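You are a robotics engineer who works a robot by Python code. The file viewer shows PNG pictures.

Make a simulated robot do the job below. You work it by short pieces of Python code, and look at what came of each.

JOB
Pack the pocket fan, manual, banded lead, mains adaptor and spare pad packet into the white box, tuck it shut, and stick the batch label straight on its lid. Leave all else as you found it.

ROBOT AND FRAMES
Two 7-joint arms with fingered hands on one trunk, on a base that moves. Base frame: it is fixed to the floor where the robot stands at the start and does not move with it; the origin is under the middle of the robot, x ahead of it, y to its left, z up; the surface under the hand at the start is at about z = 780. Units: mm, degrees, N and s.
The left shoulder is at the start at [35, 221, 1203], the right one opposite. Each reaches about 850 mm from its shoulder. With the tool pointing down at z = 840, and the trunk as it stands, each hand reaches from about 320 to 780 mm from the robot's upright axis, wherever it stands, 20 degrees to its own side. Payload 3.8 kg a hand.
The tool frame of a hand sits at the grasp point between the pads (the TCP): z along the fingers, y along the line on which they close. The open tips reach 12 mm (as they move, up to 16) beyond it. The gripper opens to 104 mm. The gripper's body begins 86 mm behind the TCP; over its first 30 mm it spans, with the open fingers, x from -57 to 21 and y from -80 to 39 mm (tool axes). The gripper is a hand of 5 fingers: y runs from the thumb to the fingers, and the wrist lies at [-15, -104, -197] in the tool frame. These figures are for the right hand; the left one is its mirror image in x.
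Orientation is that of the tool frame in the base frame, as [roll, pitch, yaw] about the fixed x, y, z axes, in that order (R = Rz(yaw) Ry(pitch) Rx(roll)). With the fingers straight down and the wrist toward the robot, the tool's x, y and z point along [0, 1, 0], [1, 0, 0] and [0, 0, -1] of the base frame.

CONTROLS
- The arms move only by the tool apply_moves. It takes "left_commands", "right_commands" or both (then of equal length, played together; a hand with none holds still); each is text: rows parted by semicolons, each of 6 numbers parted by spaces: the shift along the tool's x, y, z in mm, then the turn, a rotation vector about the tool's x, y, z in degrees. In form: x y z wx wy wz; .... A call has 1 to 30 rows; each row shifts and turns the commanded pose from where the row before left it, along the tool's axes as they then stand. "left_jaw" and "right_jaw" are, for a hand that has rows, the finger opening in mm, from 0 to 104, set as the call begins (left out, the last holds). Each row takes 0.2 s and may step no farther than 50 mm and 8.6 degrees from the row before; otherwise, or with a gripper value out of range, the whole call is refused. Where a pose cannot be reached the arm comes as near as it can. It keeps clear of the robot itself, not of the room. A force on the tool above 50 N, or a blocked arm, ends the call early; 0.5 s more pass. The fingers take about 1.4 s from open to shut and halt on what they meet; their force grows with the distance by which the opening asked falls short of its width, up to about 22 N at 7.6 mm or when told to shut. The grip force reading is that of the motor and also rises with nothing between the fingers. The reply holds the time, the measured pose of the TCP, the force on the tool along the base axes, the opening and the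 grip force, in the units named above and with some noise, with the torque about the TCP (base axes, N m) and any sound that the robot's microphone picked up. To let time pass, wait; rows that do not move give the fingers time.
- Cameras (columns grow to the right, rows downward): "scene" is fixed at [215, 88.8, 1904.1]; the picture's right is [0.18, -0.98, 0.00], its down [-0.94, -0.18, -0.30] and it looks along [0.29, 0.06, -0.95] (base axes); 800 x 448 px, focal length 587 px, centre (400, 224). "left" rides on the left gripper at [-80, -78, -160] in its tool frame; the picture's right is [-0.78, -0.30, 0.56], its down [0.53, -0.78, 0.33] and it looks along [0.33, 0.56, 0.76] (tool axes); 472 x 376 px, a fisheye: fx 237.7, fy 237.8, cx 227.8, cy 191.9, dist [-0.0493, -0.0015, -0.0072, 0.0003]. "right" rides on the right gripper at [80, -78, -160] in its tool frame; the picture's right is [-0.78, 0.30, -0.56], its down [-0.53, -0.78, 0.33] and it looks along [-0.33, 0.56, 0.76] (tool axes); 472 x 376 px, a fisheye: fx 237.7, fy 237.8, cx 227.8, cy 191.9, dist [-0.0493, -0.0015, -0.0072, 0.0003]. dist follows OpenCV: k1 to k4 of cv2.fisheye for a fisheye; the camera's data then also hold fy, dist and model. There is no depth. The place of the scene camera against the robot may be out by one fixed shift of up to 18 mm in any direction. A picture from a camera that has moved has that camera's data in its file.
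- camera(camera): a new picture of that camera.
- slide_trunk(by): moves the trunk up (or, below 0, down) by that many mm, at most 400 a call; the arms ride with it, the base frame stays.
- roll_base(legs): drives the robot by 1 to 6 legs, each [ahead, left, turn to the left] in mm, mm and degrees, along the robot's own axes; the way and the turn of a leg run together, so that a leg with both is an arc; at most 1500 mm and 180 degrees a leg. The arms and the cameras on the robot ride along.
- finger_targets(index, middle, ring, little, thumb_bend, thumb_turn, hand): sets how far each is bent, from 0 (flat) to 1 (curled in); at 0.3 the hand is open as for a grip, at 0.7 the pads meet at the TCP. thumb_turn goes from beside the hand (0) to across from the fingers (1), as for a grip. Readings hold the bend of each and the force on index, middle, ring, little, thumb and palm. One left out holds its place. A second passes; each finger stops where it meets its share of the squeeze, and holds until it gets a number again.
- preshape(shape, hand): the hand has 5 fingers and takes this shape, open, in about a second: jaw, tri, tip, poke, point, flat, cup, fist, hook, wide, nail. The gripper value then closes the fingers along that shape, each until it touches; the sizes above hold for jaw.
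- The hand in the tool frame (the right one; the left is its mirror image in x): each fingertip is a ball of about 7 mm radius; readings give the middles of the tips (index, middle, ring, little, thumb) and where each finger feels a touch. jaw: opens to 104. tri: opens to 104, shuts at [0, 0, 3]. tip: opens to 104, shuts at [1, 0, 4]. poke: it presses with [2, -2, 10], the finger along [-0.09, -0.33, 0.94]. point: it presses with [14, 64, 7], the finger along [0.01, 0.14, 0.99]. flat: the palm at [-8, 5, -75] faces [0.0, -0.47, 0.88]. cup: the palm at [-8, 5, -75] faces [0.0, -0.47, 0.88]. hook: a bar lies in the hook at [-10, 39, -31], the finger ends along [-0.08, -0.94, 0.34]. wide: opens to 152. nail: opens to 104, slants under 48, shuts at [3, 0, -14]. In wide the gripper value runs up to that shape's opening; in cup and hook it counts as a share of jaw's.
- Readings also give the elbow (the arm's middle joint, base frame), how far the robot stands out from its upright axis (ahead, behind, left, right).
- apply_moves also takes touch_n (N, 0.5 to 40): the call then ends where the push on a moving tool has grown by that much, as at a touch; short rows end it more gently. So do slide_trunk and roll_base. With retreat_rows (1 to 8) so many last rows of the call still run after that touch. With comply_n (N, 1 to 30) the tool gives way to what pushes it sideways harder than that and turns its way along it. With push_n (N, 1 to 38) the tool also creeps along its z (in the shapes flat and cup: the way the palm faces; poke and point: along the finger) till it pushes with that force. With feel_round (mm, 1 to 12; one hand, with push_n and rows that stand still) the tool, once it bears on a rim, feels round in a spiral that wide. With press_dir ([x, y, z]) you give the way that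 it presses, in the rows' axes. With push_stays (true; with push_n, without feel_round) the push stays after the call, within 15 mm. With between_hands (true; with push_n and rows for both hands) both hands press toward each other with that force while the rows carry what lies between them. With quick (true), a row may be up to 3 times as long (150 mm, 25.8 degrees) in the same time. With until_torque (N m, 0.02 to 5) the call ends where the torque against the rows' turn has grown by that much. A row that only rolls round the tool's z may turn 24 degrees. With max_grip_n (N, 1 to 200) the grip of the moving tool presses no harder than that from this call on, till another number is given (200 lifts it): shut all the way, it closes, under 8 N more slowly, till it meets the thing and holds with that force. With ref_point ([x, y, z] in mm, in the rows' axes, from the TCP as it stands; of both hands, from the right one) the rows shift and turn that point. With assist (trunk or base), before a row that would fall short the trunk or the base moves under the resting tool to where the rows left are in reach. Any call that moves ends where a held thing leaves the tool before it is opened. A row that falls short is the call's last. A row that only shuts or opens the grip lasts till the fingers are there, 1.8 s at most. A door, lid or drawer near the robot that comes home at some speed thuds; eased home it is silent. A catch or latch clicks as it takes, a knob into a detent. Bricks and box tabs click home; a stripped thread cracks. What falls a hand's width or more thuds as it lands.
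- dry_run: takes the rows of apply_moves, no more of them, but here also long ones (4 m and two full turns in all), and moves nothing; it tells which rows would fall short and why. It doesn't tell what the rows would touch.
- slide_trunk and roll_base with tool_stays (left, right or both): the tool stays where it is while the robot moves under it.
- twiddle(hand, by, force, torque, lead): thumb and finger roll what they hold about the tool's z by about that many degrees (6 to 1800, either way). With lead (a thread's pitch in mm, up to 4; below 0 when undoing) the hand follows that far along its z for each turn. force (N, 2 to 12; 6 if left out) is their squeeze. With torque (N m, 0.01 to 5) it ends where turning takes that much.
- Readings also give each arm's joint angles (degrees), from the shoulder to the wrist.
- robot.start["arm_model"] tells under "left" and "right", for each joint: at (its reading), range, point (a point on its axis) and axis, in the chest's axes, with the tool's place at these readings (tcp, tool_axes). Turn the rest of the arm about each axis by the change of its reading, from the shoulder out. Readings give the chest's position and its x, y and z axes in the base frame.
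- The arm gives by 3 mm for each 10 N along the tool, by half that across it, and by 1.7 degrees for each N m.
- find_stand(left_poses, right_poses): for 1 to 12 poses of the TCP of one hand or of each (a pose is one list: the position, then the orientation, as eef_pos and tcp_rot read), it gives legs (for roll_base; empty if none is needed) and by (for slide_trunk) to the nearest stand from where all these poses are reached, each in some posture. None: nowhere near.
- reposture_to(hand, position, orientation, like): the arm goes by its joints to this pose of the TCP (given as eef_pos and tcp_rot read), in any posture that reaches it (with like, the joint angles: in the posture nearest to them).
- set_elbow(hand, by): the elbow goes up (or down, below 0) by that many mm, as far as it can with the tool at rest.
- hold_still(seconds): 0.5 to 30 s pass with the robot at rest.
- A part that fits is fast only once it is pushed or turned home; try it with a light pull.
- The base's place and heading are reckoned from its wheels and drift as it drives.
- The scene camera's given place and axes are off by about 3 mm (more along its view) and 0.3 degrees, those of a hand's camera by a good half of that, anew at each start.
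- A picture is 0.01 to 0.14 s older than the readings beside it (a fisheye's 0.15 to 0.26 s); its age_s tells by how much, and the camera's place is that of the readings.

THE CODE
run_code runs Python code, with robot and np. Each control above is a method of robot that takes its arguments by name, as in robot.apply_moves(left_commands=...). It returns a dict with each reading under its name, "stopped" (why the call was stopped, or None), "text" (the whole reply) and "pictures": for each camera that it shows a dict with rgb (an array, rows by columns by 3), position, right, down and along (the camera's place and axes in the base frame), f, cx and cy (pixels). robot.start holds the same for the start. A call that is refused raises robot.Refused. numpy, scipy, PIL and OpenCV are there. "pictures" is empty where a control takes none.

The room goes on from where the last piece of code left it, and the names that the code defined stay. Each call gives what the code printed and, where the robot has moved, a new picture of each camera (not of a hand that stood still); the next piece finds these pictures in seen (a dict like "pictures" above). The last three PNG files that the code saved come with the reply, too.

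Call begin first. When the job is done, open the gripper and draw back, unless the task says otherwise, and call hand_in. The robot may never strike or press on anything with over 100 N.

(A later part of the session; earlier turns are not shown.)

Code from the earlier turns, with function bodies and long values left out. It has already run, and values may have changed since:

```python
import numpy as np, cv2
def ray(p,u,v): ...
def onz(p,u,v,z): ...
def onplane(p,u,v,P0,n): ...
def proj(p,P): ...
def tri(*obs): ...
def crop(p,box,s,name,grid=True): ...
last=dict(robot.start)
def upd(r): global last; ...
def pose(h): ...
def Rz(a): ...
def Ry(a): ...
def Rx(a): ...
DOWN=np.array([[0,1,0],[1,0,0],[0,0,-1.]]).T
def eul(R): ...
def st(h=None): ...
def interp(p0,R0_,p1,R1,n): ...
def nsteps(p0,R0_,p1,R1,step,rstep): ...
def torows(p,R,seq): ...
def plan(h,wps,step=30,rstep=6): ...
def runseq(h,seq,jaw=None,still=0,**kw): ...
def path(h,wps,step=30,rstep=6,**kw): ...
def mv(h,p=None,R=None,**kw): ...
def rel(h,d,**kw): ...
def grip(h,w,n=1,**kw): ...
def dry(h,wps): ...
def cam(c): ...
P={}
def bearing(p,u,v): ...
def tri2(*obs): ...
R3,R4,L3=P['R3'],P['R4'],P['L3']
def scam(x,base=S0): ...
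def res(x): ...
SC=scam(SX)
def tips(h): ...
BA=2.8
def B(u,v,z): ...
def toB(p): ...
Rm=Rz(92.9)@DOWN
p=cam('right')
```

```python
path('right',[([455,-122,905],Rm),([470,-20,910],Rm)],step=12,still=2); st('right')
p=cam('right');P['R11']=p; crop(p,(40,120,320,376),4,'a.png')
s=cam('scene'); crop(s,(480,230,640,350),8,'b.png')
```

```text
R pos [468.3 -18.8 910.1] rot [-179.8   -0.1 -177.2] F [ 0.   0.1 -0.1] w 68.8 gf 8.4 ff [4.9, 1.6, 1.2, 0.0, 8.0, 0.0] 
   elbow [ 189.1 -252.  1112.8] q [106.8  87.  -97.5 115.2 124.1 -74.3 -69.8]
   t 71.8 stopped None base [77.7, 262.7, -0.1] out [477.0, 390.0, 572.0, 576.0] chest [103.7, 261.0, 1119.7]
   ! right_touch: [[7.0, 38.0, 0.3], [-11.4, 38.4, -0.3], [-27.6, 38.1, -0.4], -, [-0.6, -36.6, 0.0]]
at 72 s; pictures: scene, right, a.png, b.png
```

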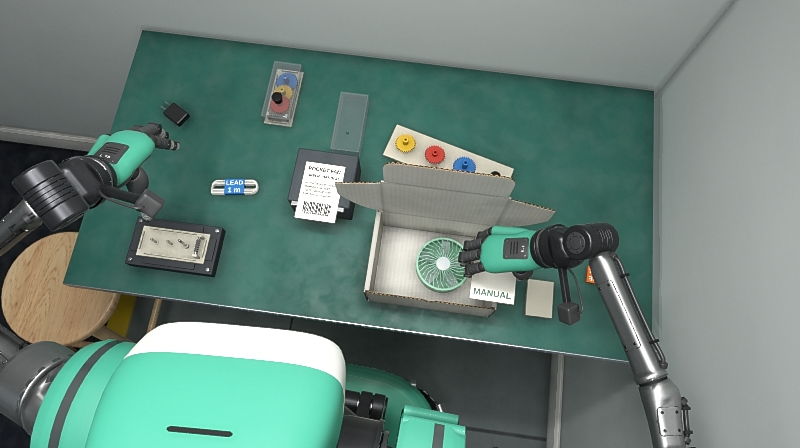

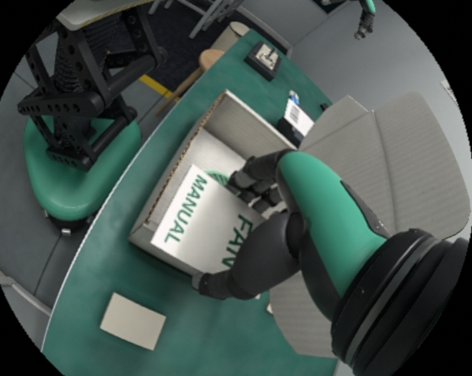

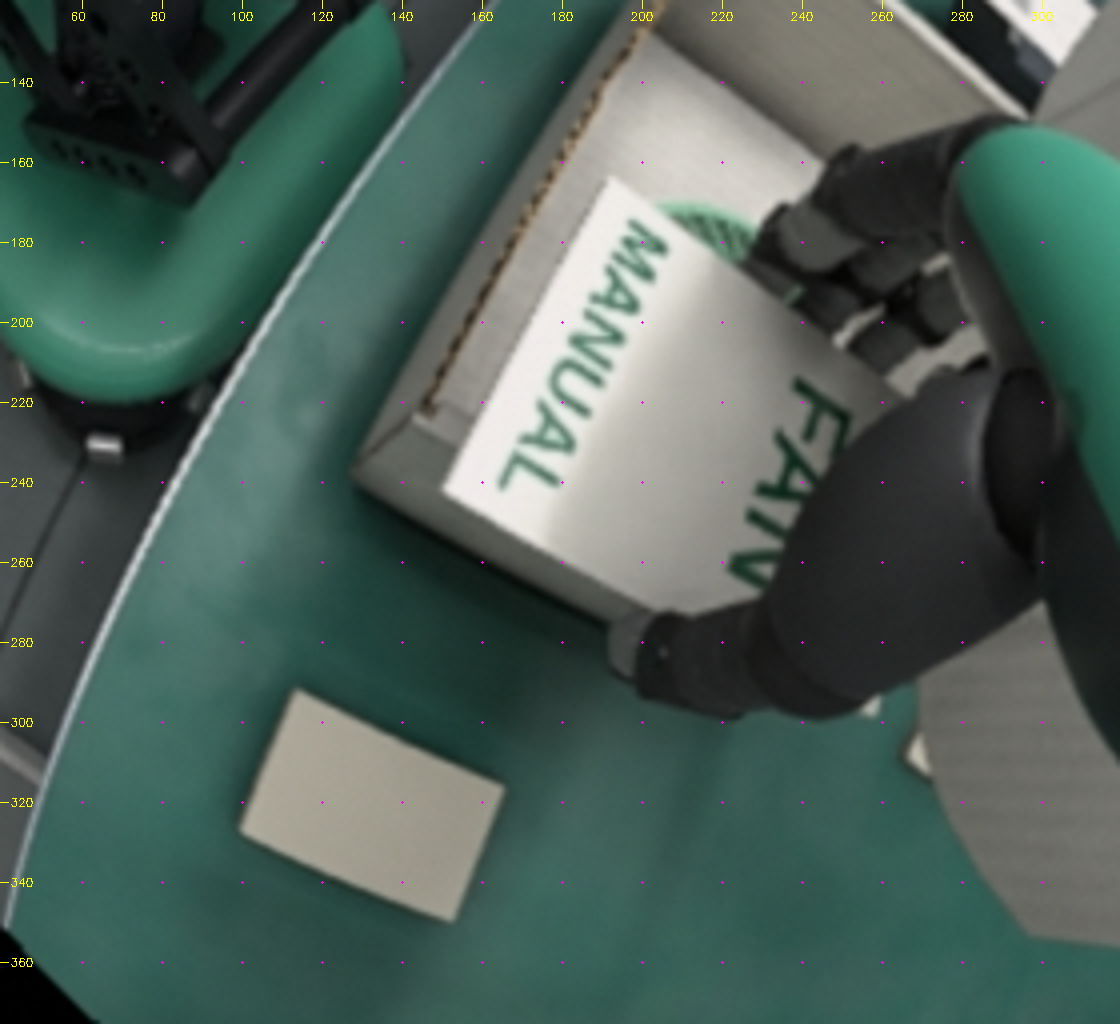

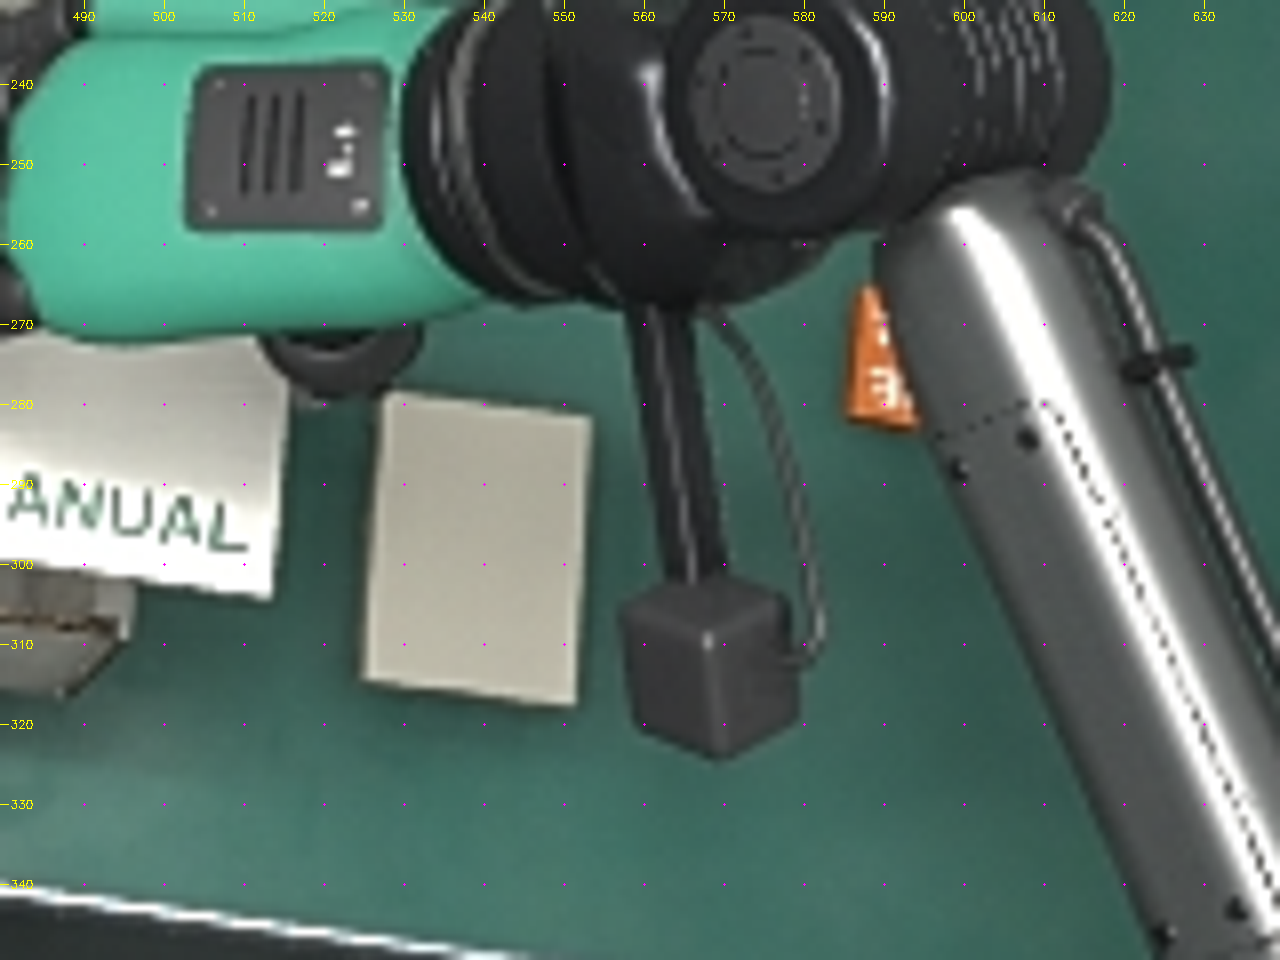

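```python
Rm2=Rz(92.8)@DOWN
path('right',[(B(0,-20,910),Rm2),(B(4,-20,880),Rm2)],step=12); 
mv('right',B(5,-20,835),None,step=8,touch_n=3); st('right')
if not last['stopped']:
    mv('right',B(5,-20,812),None,step=2,touch_n=2); st('right')
p=cam('right'); crop(p,(60,80,340,376),4,'a.png')
```

```text
R pos [494.7  67.9 836. ] rot [-179.9   -0.1 -177.2] F [-0.3 -0.6  0.3] w 68.4 gf 8.5 ff [5.2, 1.3, 1.3, 0.0, 8.0, 0.0] 
   elbow [ 258.6 -230.  1101.5] q [  98.5   72.2 -101.2  114.1  117.3  -57.7  -63.2]
   t 76.7 stopped None base [77.7, 262.7, -0.1] out [485.0, 390.0, 572.0, 560.0] chest [103.9, 261.0, 1119.5]
   ! right_touch: [[5.6, 38.0, 0.1], [-10.4, 37.3, -0.7], [-27.2, 36.7, 0.4], -, [-0.3, -36.9, -0.3]]
STOP: stopped in row 9 (right hand): the force on the tool changed by as much as was asked; the commanded pose now lies on the row's line, as far along as the tool got
R pos [493.8  68.7 822.6] rot [ 180.    -0.2 -177.3] F [-0.6 -0.1 -0.2] w 68.6 gf 8.6 ff [5.2, 2.9, 1.2, 0.1, 8.1, 0.0] 
   elbow [ 260.2 -228.6 1100.2] q [  96.8   71.7 -101.6  113.5  116.7  -56.1  -64.3]
   t 79.1 stopped stopped in row 9 (right hand): the force on the tool changed by as much as was asked; the commanded pose now lies on the row's line, as far along as the tool got base [77.7, 262.7, -0.1] out [485.0, 390.0, 572.0, 559.0] chest [103.7, 261.1, 1119.5]
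   ! right_touch: [[6.0, 38.1, -0.3], [-10.3, 39.2, 6.0], [-27.5, 37.4, 0.1], -, [0.4, -37.2, 0.4]]
at 79 s; pictures: scene, right, a.png
```

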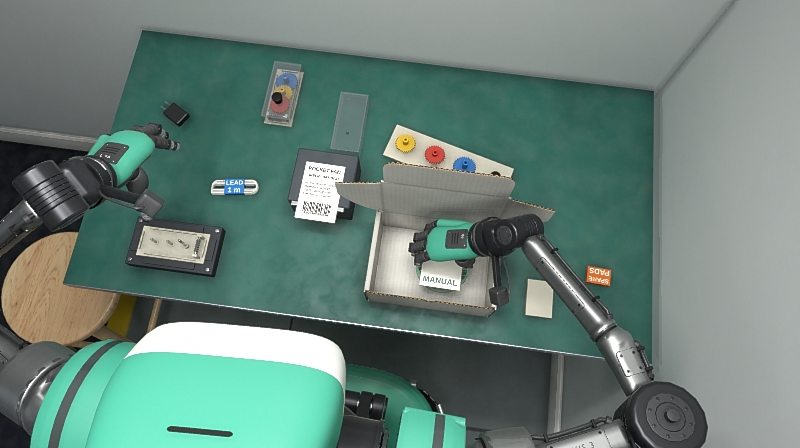

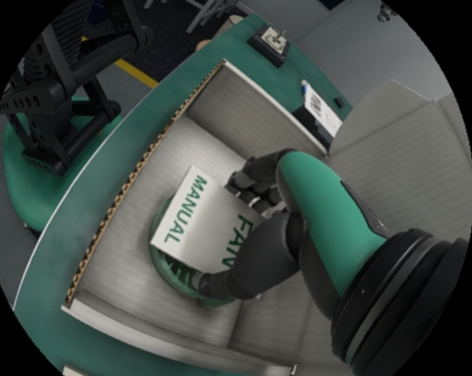

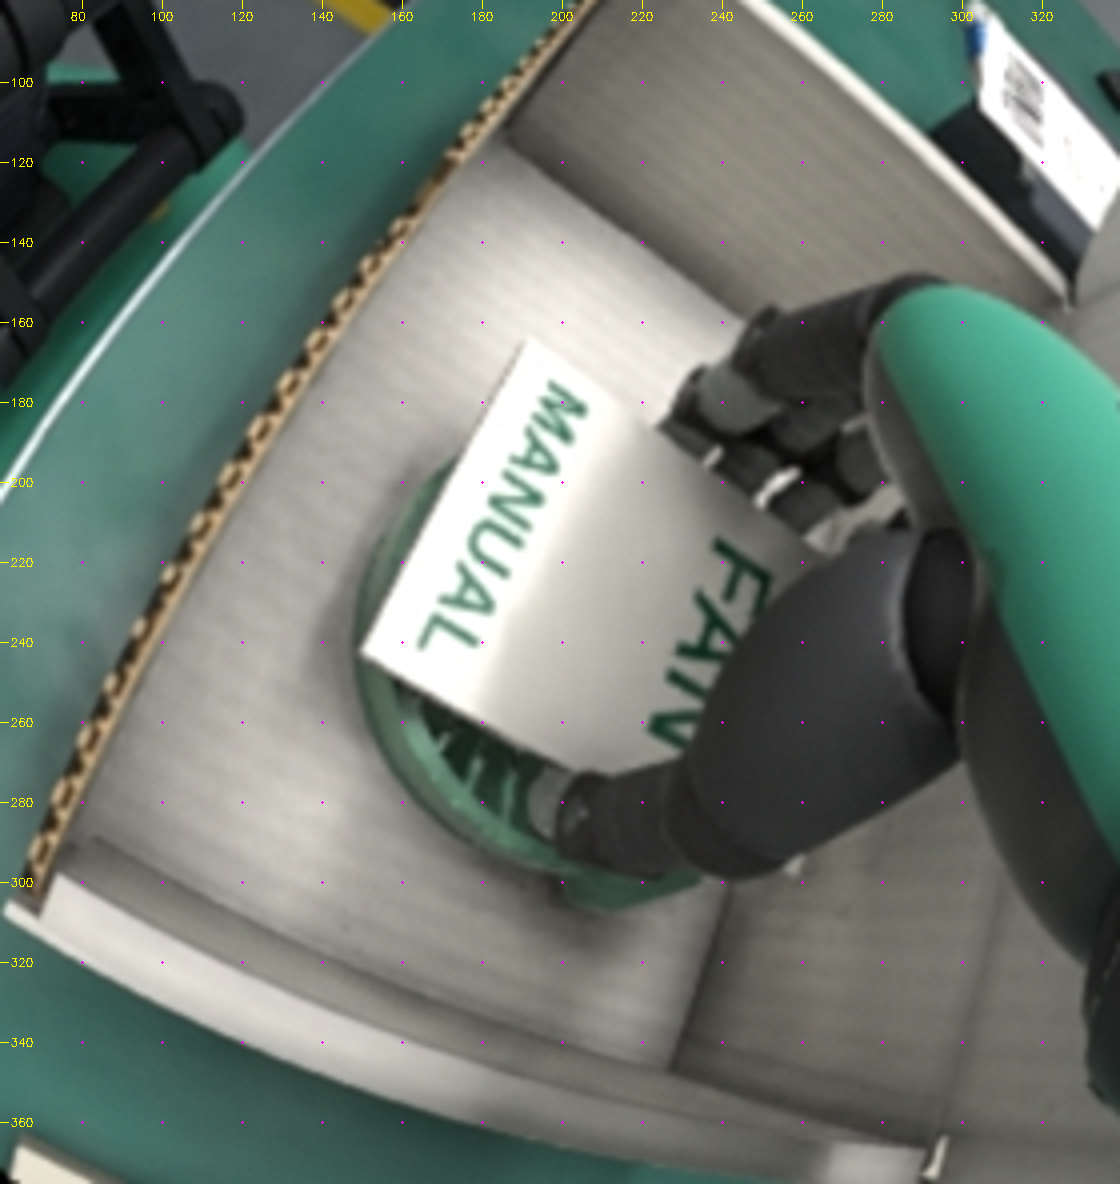

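```python
rel('right',[0,0,1.5])
grip('right',92,n=2); st('right')
mv('right',B(2,-20,860),None,step=10); mv('right',B(-10,-23,925),None,step=20); st('right')
p=cam('right');P['R12']=p; crop(p,(60,80,340,376),4,'a.png')
mv('right',[470,-140,925],Rz(40)@DOWN,step=25); st('right')
s=cam('scene'); crop(s,(140,80,300,220),8,'b.png')
```

```text
R pos [494.3  68.7 824.1] rot [-179.9   -0.2 -177.3] F [-0.5 -0.4  0.5] w 91.5 gf 0.1 ff [0.1, 0.1, 0.1, 0.0, 0.0, 0.0] 
   elbow [ 260.2 -228.6 1100.2] q [  96.9   71.7 -101.4  113.6  116.6  -56.3  -64. ]
   t 81.1 stopped None base [77.7, 262.7, -0.1] out [485.0, 390.0, 572.0, 559.0] chest [103.8, 261.1, 1119.5]
R pos [478.6  67.6 924.9] rot [-179.9   -0.1 -177.3] F [-1.7 -0.5 -0.9] w 91.5 gf 0.1 ff [0.0, 0.0, 0.0, 0.0, 0.0, 0.0] 
   elbow [ 236.7 -238.2 1118.1] q [104.2  76.5 -92.4 119.4 121.2 -67.9 -55.7]
   t 83.5 stopped None base [77.7, 262.7, -0.1] out [477.0, 390.0, 572.0, 565.0] chest [103.7, 261.1, 1119.5]
R pos [ 470.1 -142.   923.7] rot [180.   -0.1 129.9] F [ 0.  -0.8  1.7] w 91.5 gf 0.1 ff [0.0, 0.1, 0.1, 0.0, 0.1, 0.0] 
   elbow [  74.7 -246.5 1105.3] q [105.6 109.6 -92.6 119.2 110.  -61.5 -35.1]
   t 85.8 stopped None base [77.7, 262.7, -0.1] out [477.0, 390.0, 572.0, 561.0] chest [103.6, 261.1, 1120.0]
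at 86 s; pictures: scene, right, a.png, b.png
```

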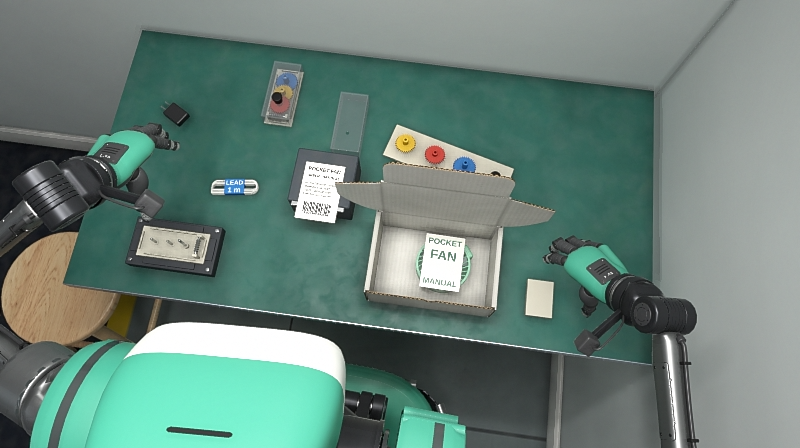

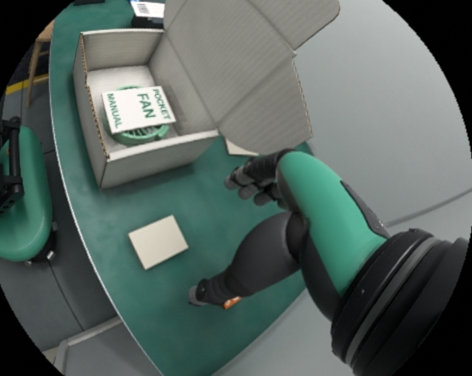

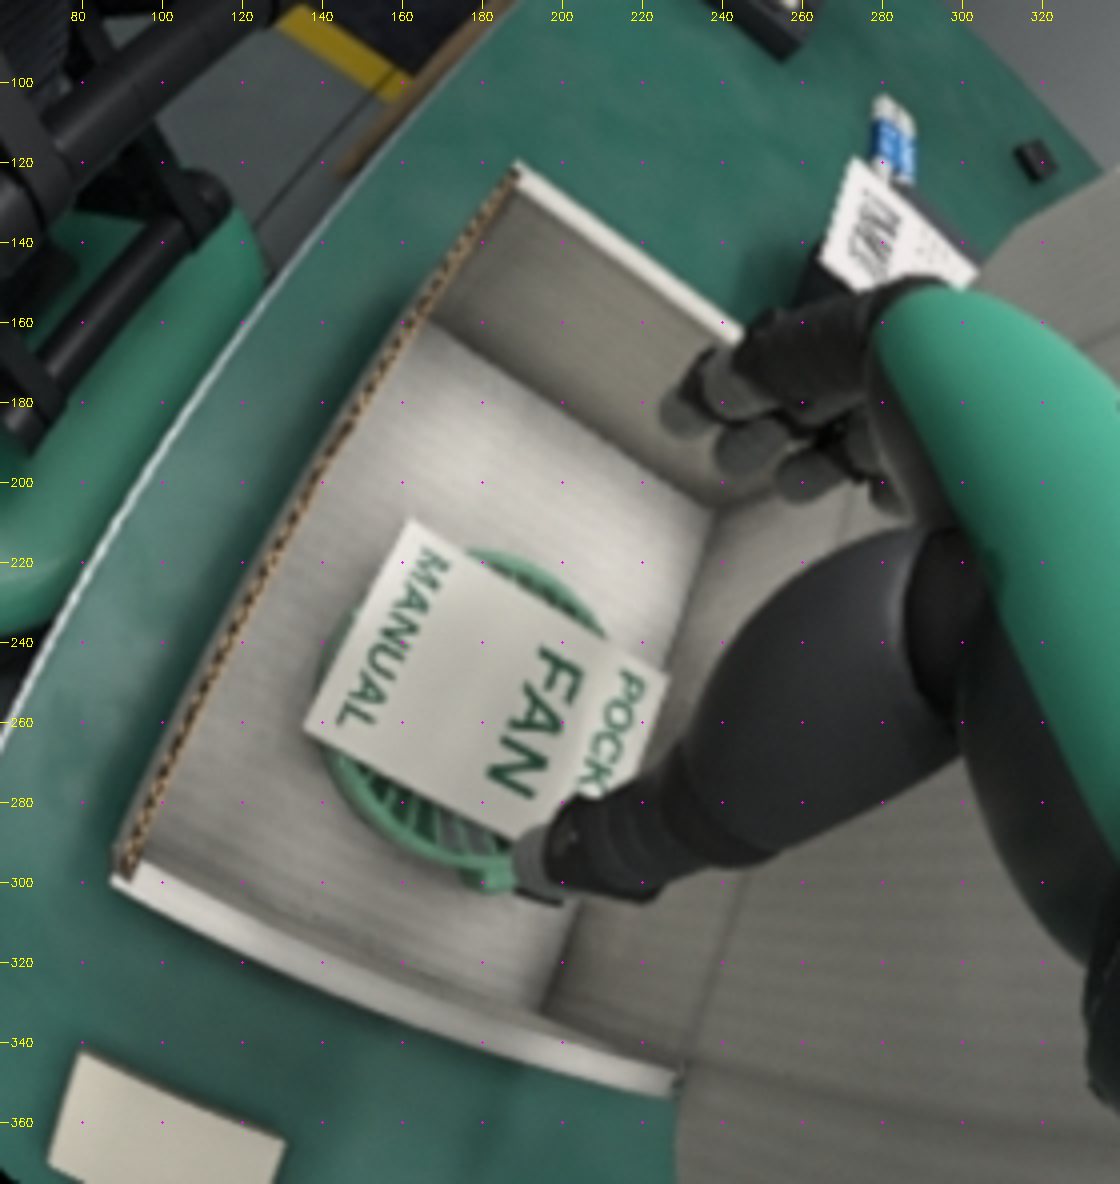

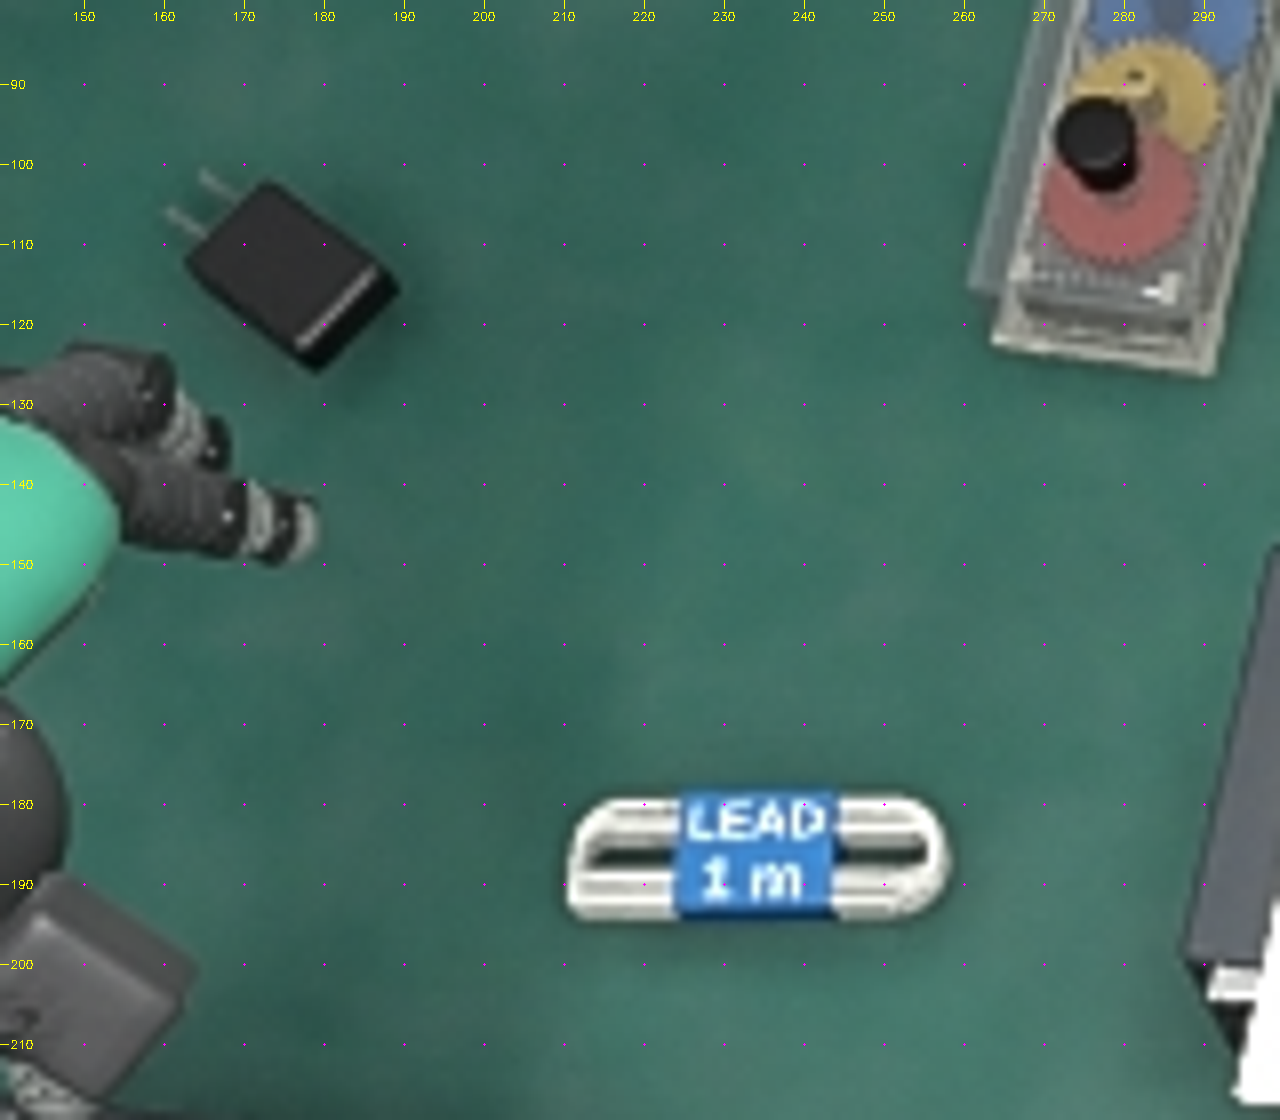

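```python
c,e=tri((SC,234,185.5),(L3,297,214.3)); print('lead',c,e)
a,b=onz(SC,210.3,187,790),onz(SC,258.3,186.8,790); print(a,b,np.linalg.norm(a-b),np.degrees(np.arctan2(*(a-b)[[1,0]])))
for uv in [(172.7,102),(186.5,112.5),(176,123),(162.5,112.5)]: print(onz(SC,*uv,803))
mv('left',[560,560,900],Rz(5)@DOWN,step=25,jaw=65,still=2); st('left')
p=cam('left');P['L4']=p; crop(p,(160,80,420,330),5,'a.png')
```

```text
lead [580.3 508.4 799.3] [1.2, 1.2]
[572.7 558.9 790. ] [590.6 463.  790. ] 97.55850038587869 100.56591646088732
[739.3 684.5 803. ]
[720.7 648.7 803. ]
[693.4 663.3 803. ]
[711.8 698.3 803. ]
L pos [559.7 557.9 900.4] rot [179.9   0.1  95.1] F [-0.3  0.3 -0.4] w 65.2 gf 0.1 ff [0.1, 0.0, 0.0, 0.0, 0.0, 0.0] 
   elbow [ 198.6  761.2 1035.9] q [ 28.7  74.2 -16.3 128.9  52.4 -76.1  48.4]
   t 88.0 stopped None base [77.7, 262.7, -0.1] out [549.0, 390.0, 576.0, 561.0] chest [103.0, 260.9, 1118.3]
at 88 s; pictures: scene, left, a.png
```

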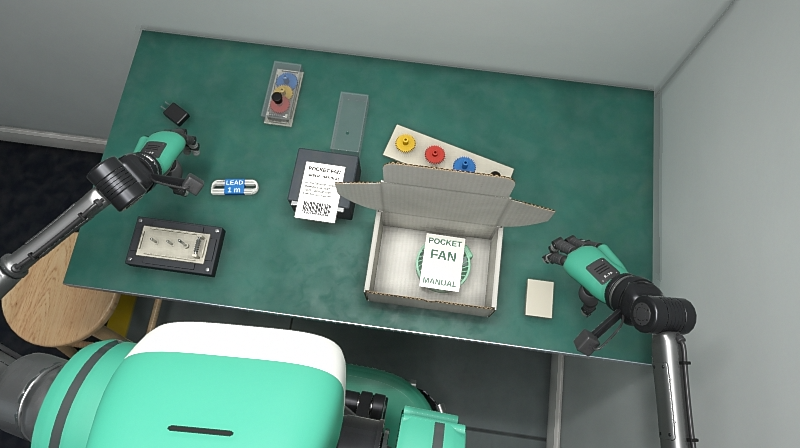

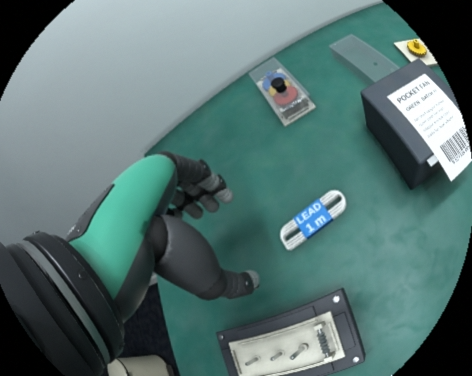

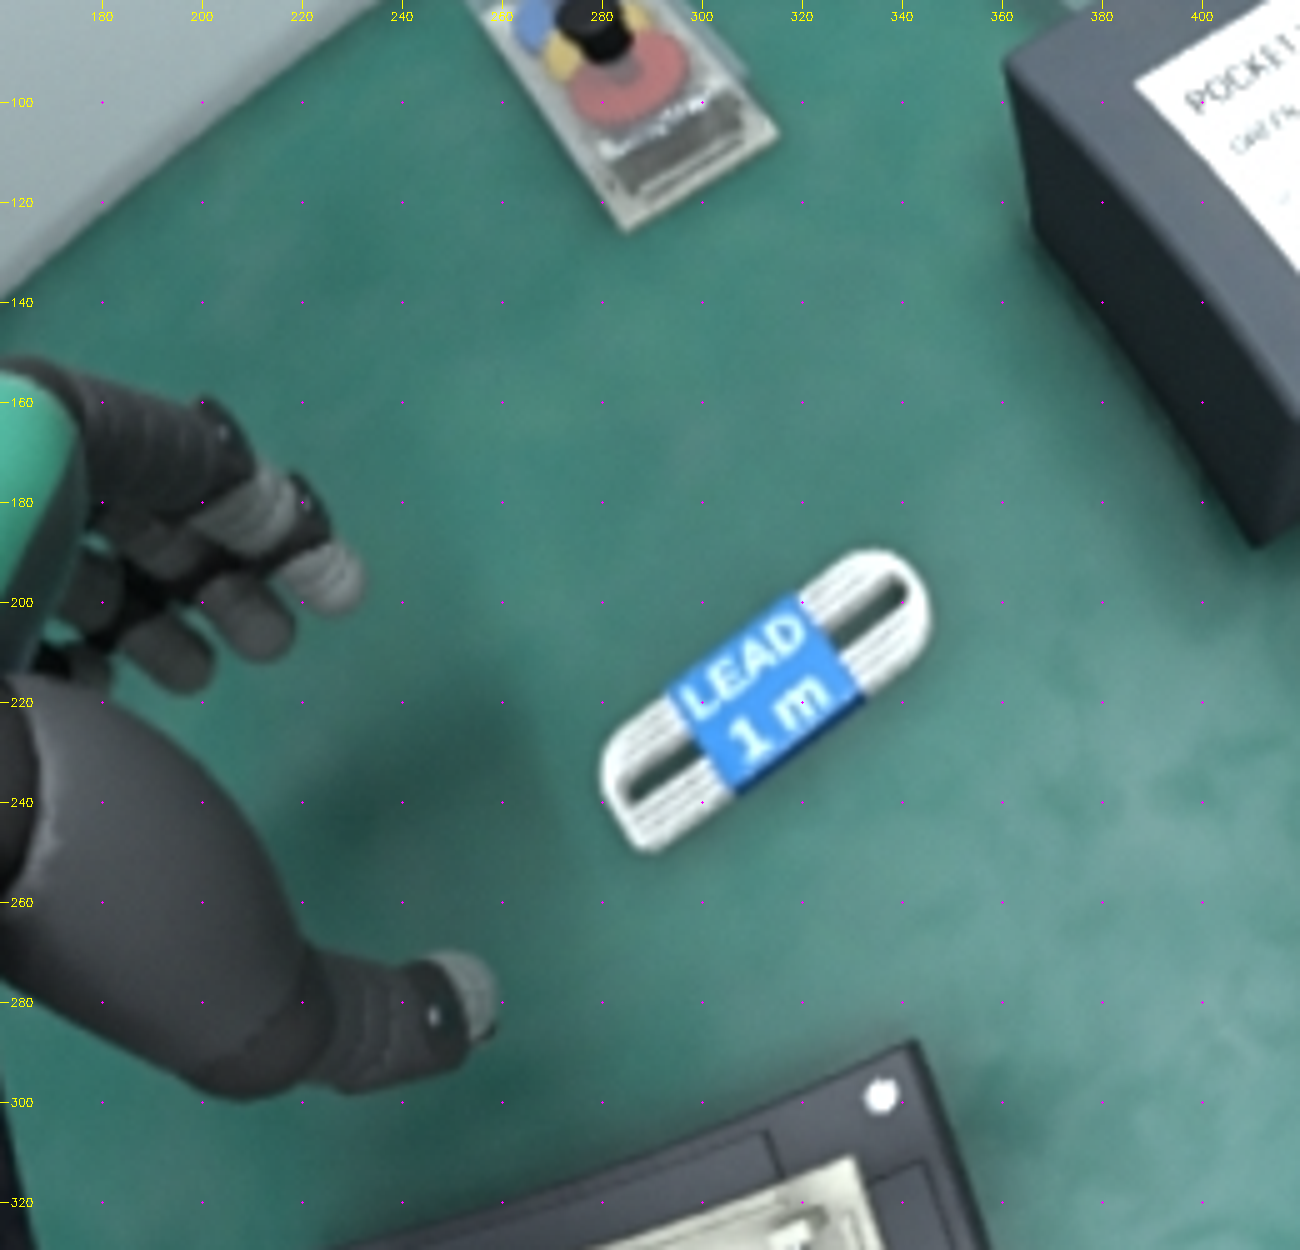

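```python
L4=P['L4']
c,e=tri((SC,234,185.8),(L3,297,214.3),(L4,312.3,218)); print('lead',c,e)
for uv in [(292.5,218.5),(319,198),(332,218),(305.8,237)]: print(onz(L4,*uv,c[2]))
Rl=Rz(10.5)@DOWN
tp=c+Rl[:,0]*(-3); 
mv('left',[tp[0],tp[1],825],Rl,step=15,still=1); st('left')
p=cam('left'); crop(p,(160,130,360,330),5,'a.png'); print(proj(p,c))
```

```text
lead [578.7 507.3 802.2] [1.2, 0.7, 0.6]
[588.8 528.9 802.2]
[596.3 490.1 802.2]
[567.4 485.8 802.2]
[561.2 521.9 802.2]
L pos [580.3 505.6 823.6] rot [-180.    -0.1  100.2] F [ 1.  -0.4  0.8] w 65.2 gf 0.1 ff [0.1, 0.0, 0.0, 0.1, 0.0, 0.0] 
   elbow [231.3 715.5 959.4] q [ 33.   56.6 -31.3 124.1  31.2 -81.7  55.3]
   t 90.0 stopped None base [77.7, 262.7, -0.1] out [568.0, 390.0, 536.0, 561.0] chest [103.1, 260.9, 1118.3]
[244.1 242.2]
at 90 s; pictures: scene, left, a.png
```

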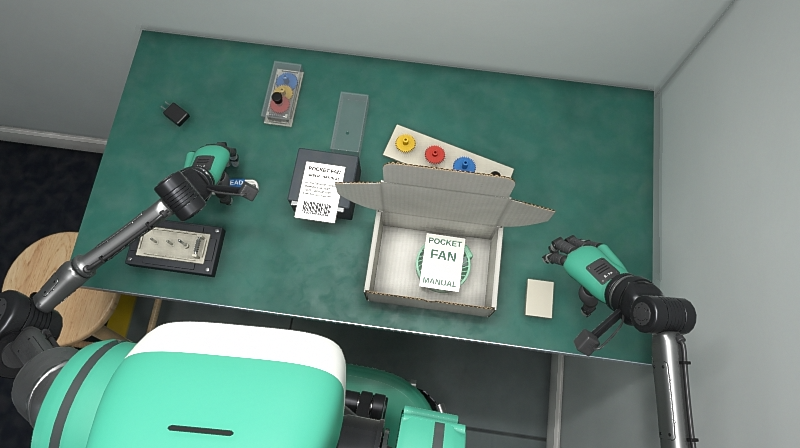

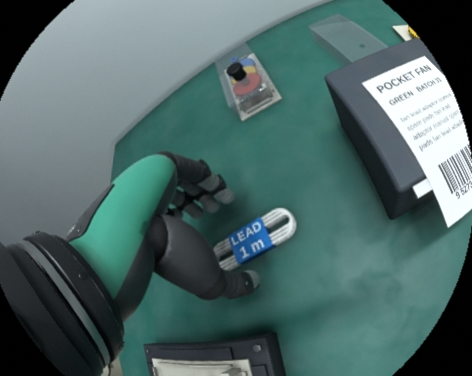

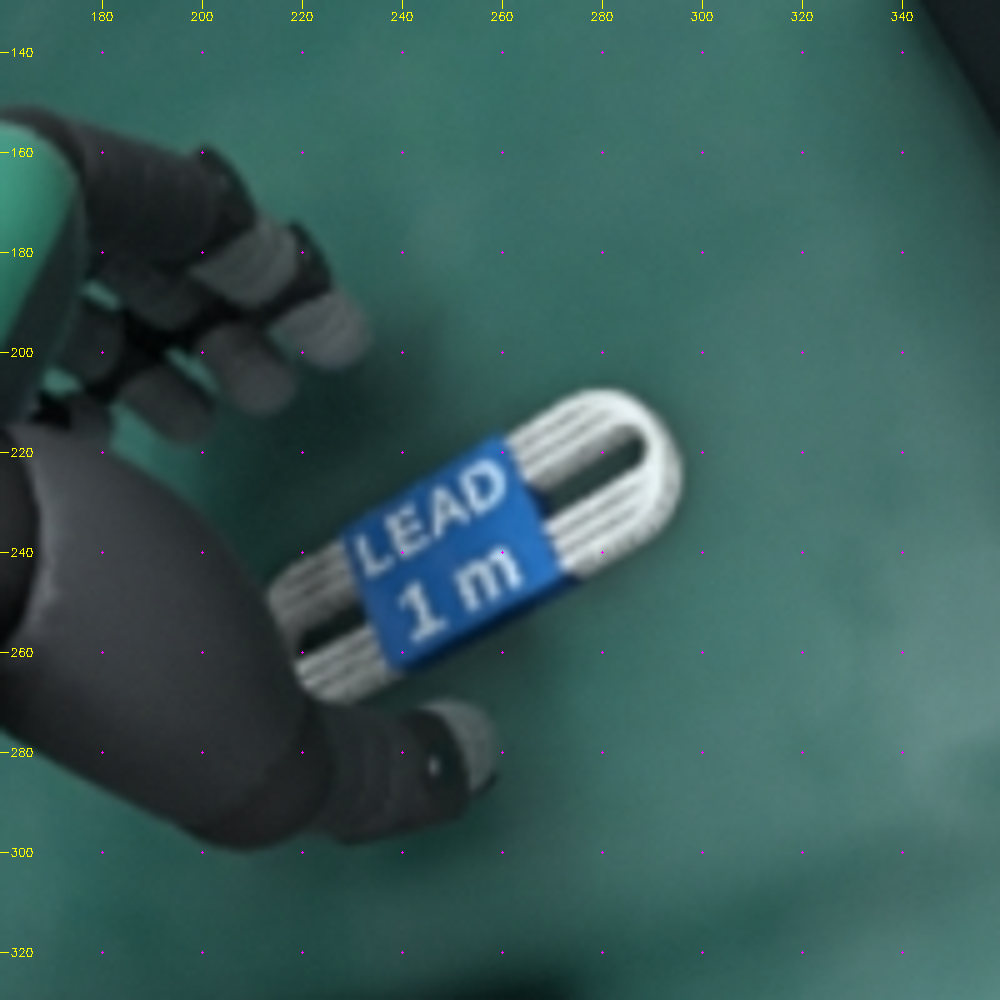

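```python
P['L5']=p
c,e=tri((SC,234,185.8),(L3,297,214.3),(L4,312.3,218),(p,249.7,239.7)); print(c,e)
tp=c+Rl[:,0]*(-3)
mv('left',[tp[0],tp[1],794.5],Rl,step=5,touch_n=3); st('left')
grip('left',10,max_grip_n=10); grip('left',10,n=2); st('left')
rel('left',[0,0,40],step=10,still=1); st('left')
```

```text
[583.3 509.4 789.6] [2.8, 0.2, 1.1, 1.8]
L pos [584.  506.5 794.7] rot [179.9  -0.1 100.8] F [ 0.1 -0.2  0.9] w 65.2 gf 0.1 ff [0.1, 0.1, 0.0, 0.0, 0.0, 0.1] 
   elbow [230.6 716.4 954.4] q [ 31.   55.4 -33.  121.4  27.8 -78.4  56. ]
   t 91.6 stopped None base [77.7, 262.7, -0.1] out [571.0, 390.0, 532.0, 561.0] chest [103.3, 260.9, 1118.3]
L pos [584.1 506.7 794.9] rot [179.8  -0.1 100.8] F [ 0.3 -0.7  0.2] w 24.5 gf 10.0 ff [6.5, 2.8, 1.2, 0.1, 10.4, 0.0] 
   elbow [228.7 713.3 949.9] q [ 31.   55.4 -33.  121.4  27.7 -78.4  56. ]
   t 93.8 stopped None base [77.7, 262.7, -0.1] out [558.0, 390.0, 532.0, 561.0] chest [103.2, 260.8, 1118.3]
   ! left_touch: [[-6.2, 13.1, 4.5], [11.2, 12.8, 4.0], [27.7, 10.6, 4.4], -, [0.2, -18.7, 3.0]]
L pos [584.7 506.5 836. ] rot [179.8  -0.1 100.8] F [ 1.1 -0.1 -0.2] w 23.4 gf 10.1 ff [5.7, 3.3, 0.8, 0.0, 9.8, 0.1] 
   elbow [239.2 716.1 961.5] q [ 34.4  56.  -30.4 124.   32.2 -83.7  54.7]
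   t 95.0 stopped None base [77.7, 262.7, -0.1] out [558.0, 390.0, 534.0, 561.0] chest [103.2, 260.9, 1118.3]
   ! left_touch: [[-5.7, 13.4, 4.9], [11.1, 13.1, 3.8], [28.1, 11.5, 6.1], -, [1.2, -17.9, 3.4]]
at 95 s; pictures: scene, left
```

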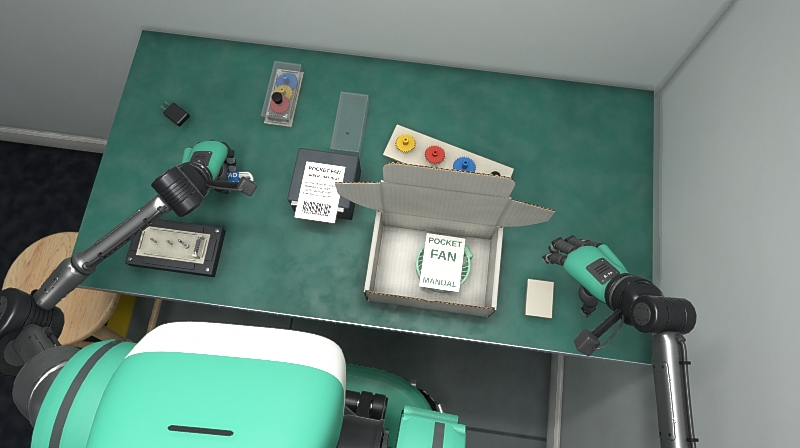

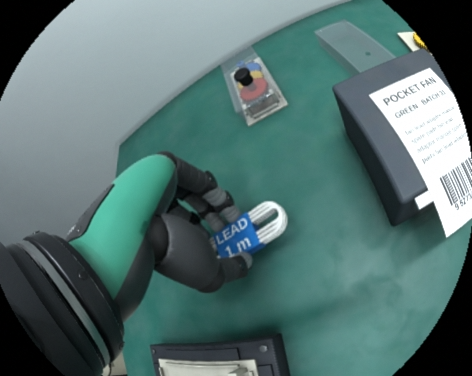

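```python
Rp=Rz(BA)@Rx(12)@Rz(-90)@DOWN
wp=[([560,500,930],Rl),([475,380,930],Rz(-60)@DOWN),([472,250,930],Rz(-87)@DOWN),(B(2,66,915),Rp)]
dry('left',wp+[(B(4,66,798),Rp)])
path('left',wp,step=25,rstep=6,still=1); st('left')
p=cam('left'); crop(p,(140,60,440,360),4,'a.png')
```

```text
every row is in reach
left fingertips at the last pose, as now bent (base frame): [[483.0, 137.0, 791.0], [500.0, 138.0, 791.0], [517.0, 141.0, 796.0], [532.0, 141.0, 808.0], [488.0, 177.0, 801.0]]
L pos [485.2 154.3 916.8] rot [-168.     0.2    2.8] F [ 0.   0.  -0.6] w 22.9 gf 9.9 ff [6.5, 3.6, 0.4, 0.0, 10.3, 0.1] 
   elbow [412.4 506.6 999.1] q [ 74.4   9.6 -61.2 100.2  70.3 -91.4  -7.8]
   t 100.8 stopped None base [77.7, 262.7, -0.1] out [470.0, 390.0, 334.0, 561.0] chest [102.5, 261.7, 1119.7]
   ! left_touch: [[-6.8, 12.6, 3.9], [11.5, 12.4, 4.5], [28.9, 10.6, 6.7], -, [-0.4, -17.9, 2.2]]
at 101 s; pictures: scene, left, a.png
```

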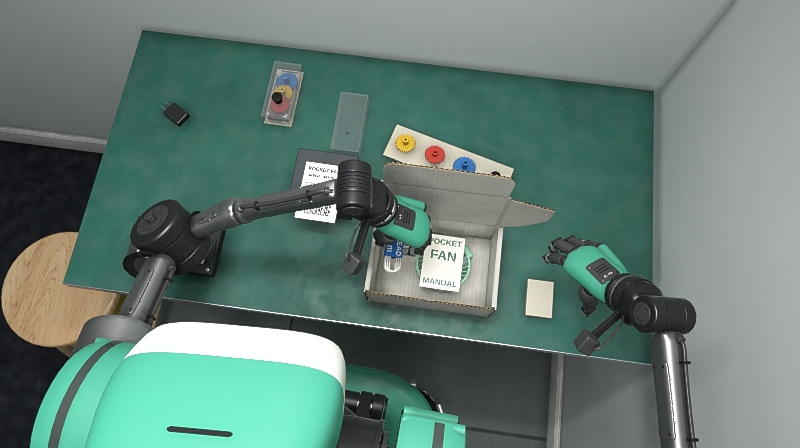

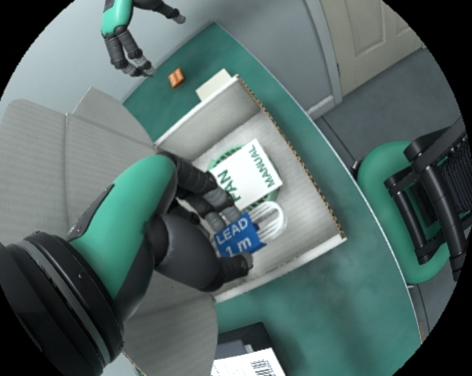

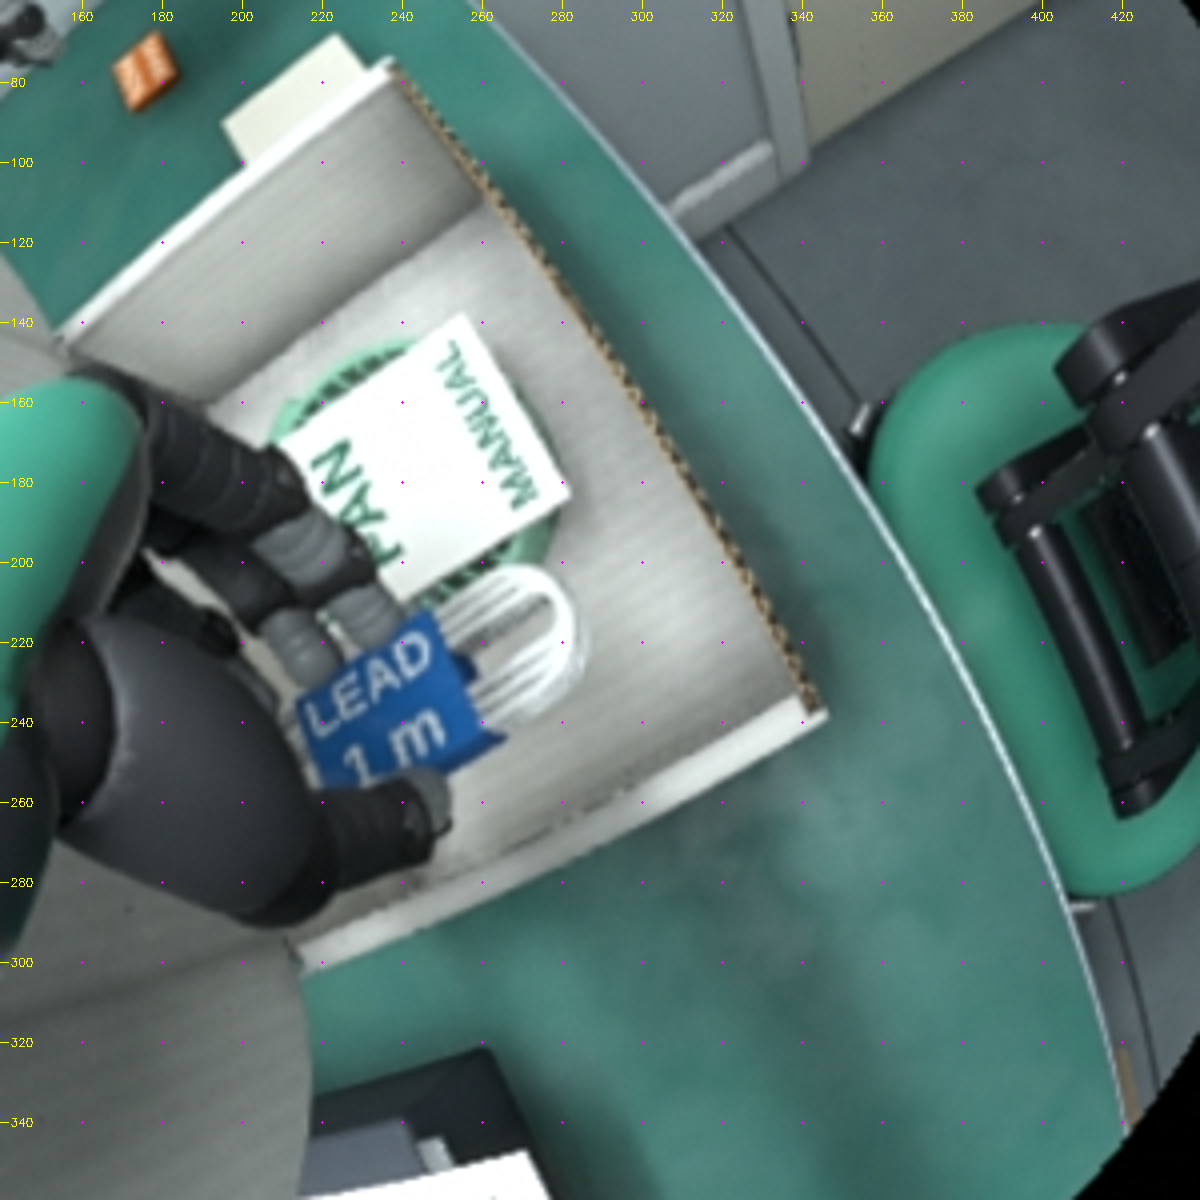

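```python
mv('left',B(5,66,835),Rp,step=8,touch_n=3); st('left')
if not last['stopped']:
    mv('left',B(5,66,795),None,step=3,touch_n=2.5); st('left')
p=cam('left'); crop(p,(140,100,400,360),4,'a.png')
```

```text
L pos [490.9 154.7 833. ] rot [-168.     0.3    2.8] F [ 0.1 -0.3 -0.9] w 23.7 gf 10.3 ff [6.3, 3.5, 0.4, 0.0, 10.0, 0.1] 
   elbow [392.6 513.8 964.1] q [ 67.2  11.8 -66.3  97.9  64.2 -83.3 -12.4]
   t 104.5 stopped None base [77.7, 262.7, -0.1] out [475.0, 390.0, 333.0, 562.0] chest [102.6, 261.3, 1119.7]
   ! left_touch: [[-7.7, 12.4, 4.4], [10.3, 13.5, 3.8], [28.0, 11.5, 6.5], -, [0.1, -17.8, 2.8]]
STOP: stopped in row 8 (left hand): the force on the tool changed by as much as was asked; the commanded pose now lies on the row's line, as far along as the tool got
L pos [490.3 154.2 817.3] rot [-168.1    0.2    2.8] F [ 0.   0.5 -0.8] w 24.7 gf 9.8 ff [6.2, 3.0, 0.8, 0.0, 10.1, 0.0] 
   elbow [390.1 517.1 955.5] q [ 65.8  12.3 -67.3  97.6  63.  -81.7 -13.1]
   t 106.6 stopped stopped in row 8 (left hand): the force on the tool changed by as much as was asked; the commanded pose now lies on the row's line, as far along as the tool got base [77.7, 262.7, -0.1] out [474.0, 390.0, 333.0, 562.0] chest [102.6, 261.3, 1119.7]
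   ! left_touch: [[-5.4, 13.5, 3.3], [11.5, 12.4, 4.0], [27.0, 10.8, 6.8], -, [0.0, -18.8, 2.3]]
at 107 s; pictures: scene, left, a.png
```

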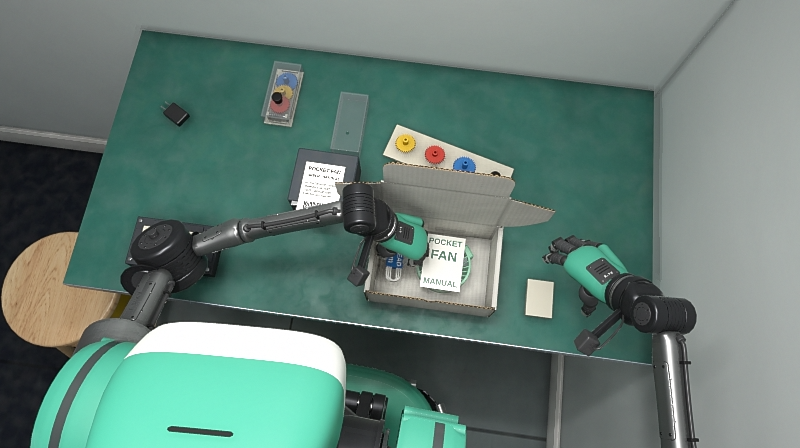

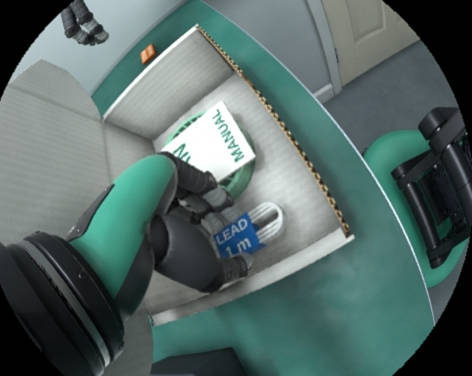

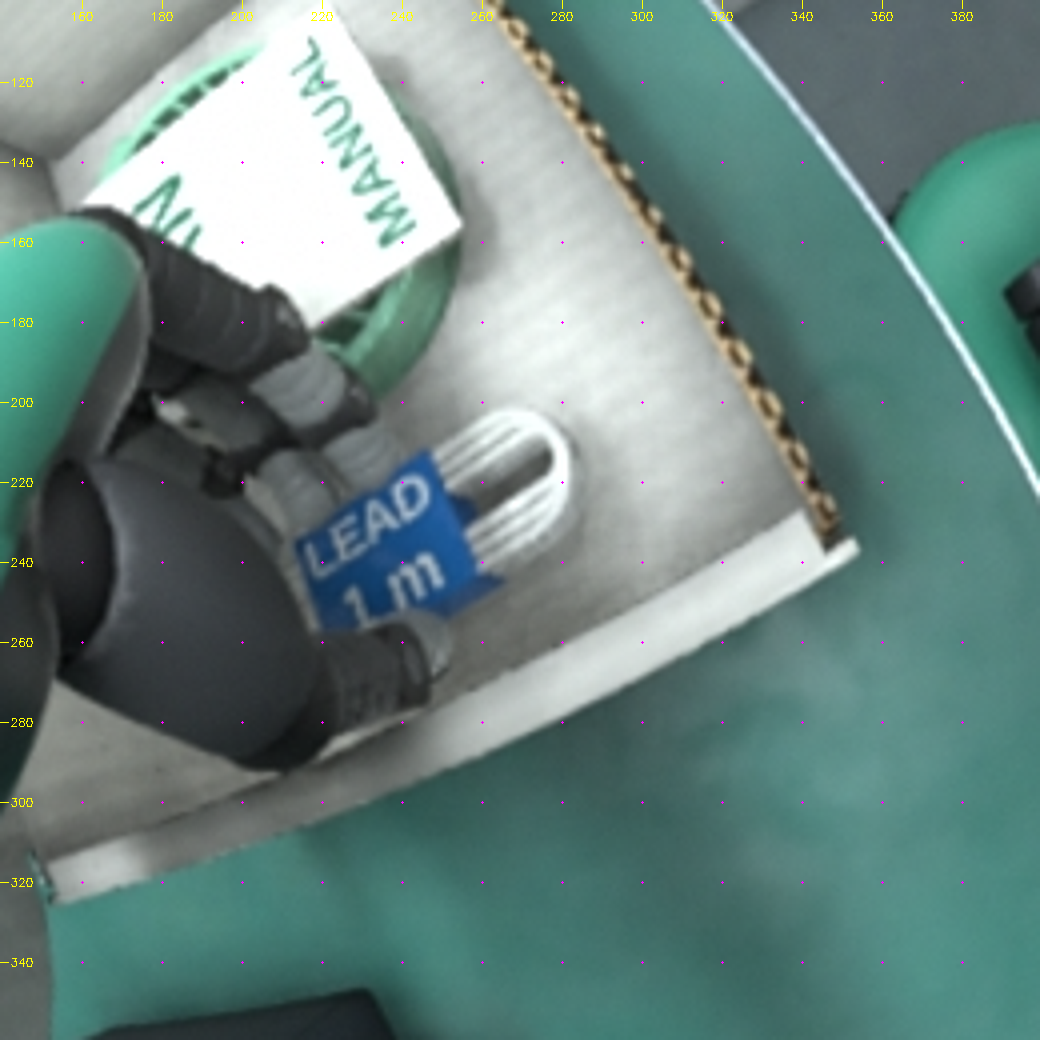

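```python
mv('left',B(5,66,801),None,step=2,touch_n=4); st('left')
p=cam('left'); crop(p,(140,100,400,360),4,'a.png')
```

```text
L pos [489.5 154.7 801.8] rot [-168.     0.2    2.9] F [ 0.9 -1.   1.8] w 23.1 gf 10.2 ff [6.1, 5.4, 1.0, 0.0, 12.4, 0.0] 
   elbow [385.  516.1 952.6] q [ 64.5  12.5 -68.2  96.9  61.8 -80.2 -13.8]
   t 108.7 stopped None base [77.7, 262.7, -0.1] out [473.0, 390.0, 333.0, 562.0] chest [102.5, 261.3, 1119.7]
   ! left_touch: [[-5.3, 13.0, 3.6], [11.0, 11.7, 3.7], [28.5, 9.7, 5.6], -, [-0.6, -17.7, 3.1]]
at 109 s; pictures: scene, left, a.png
```

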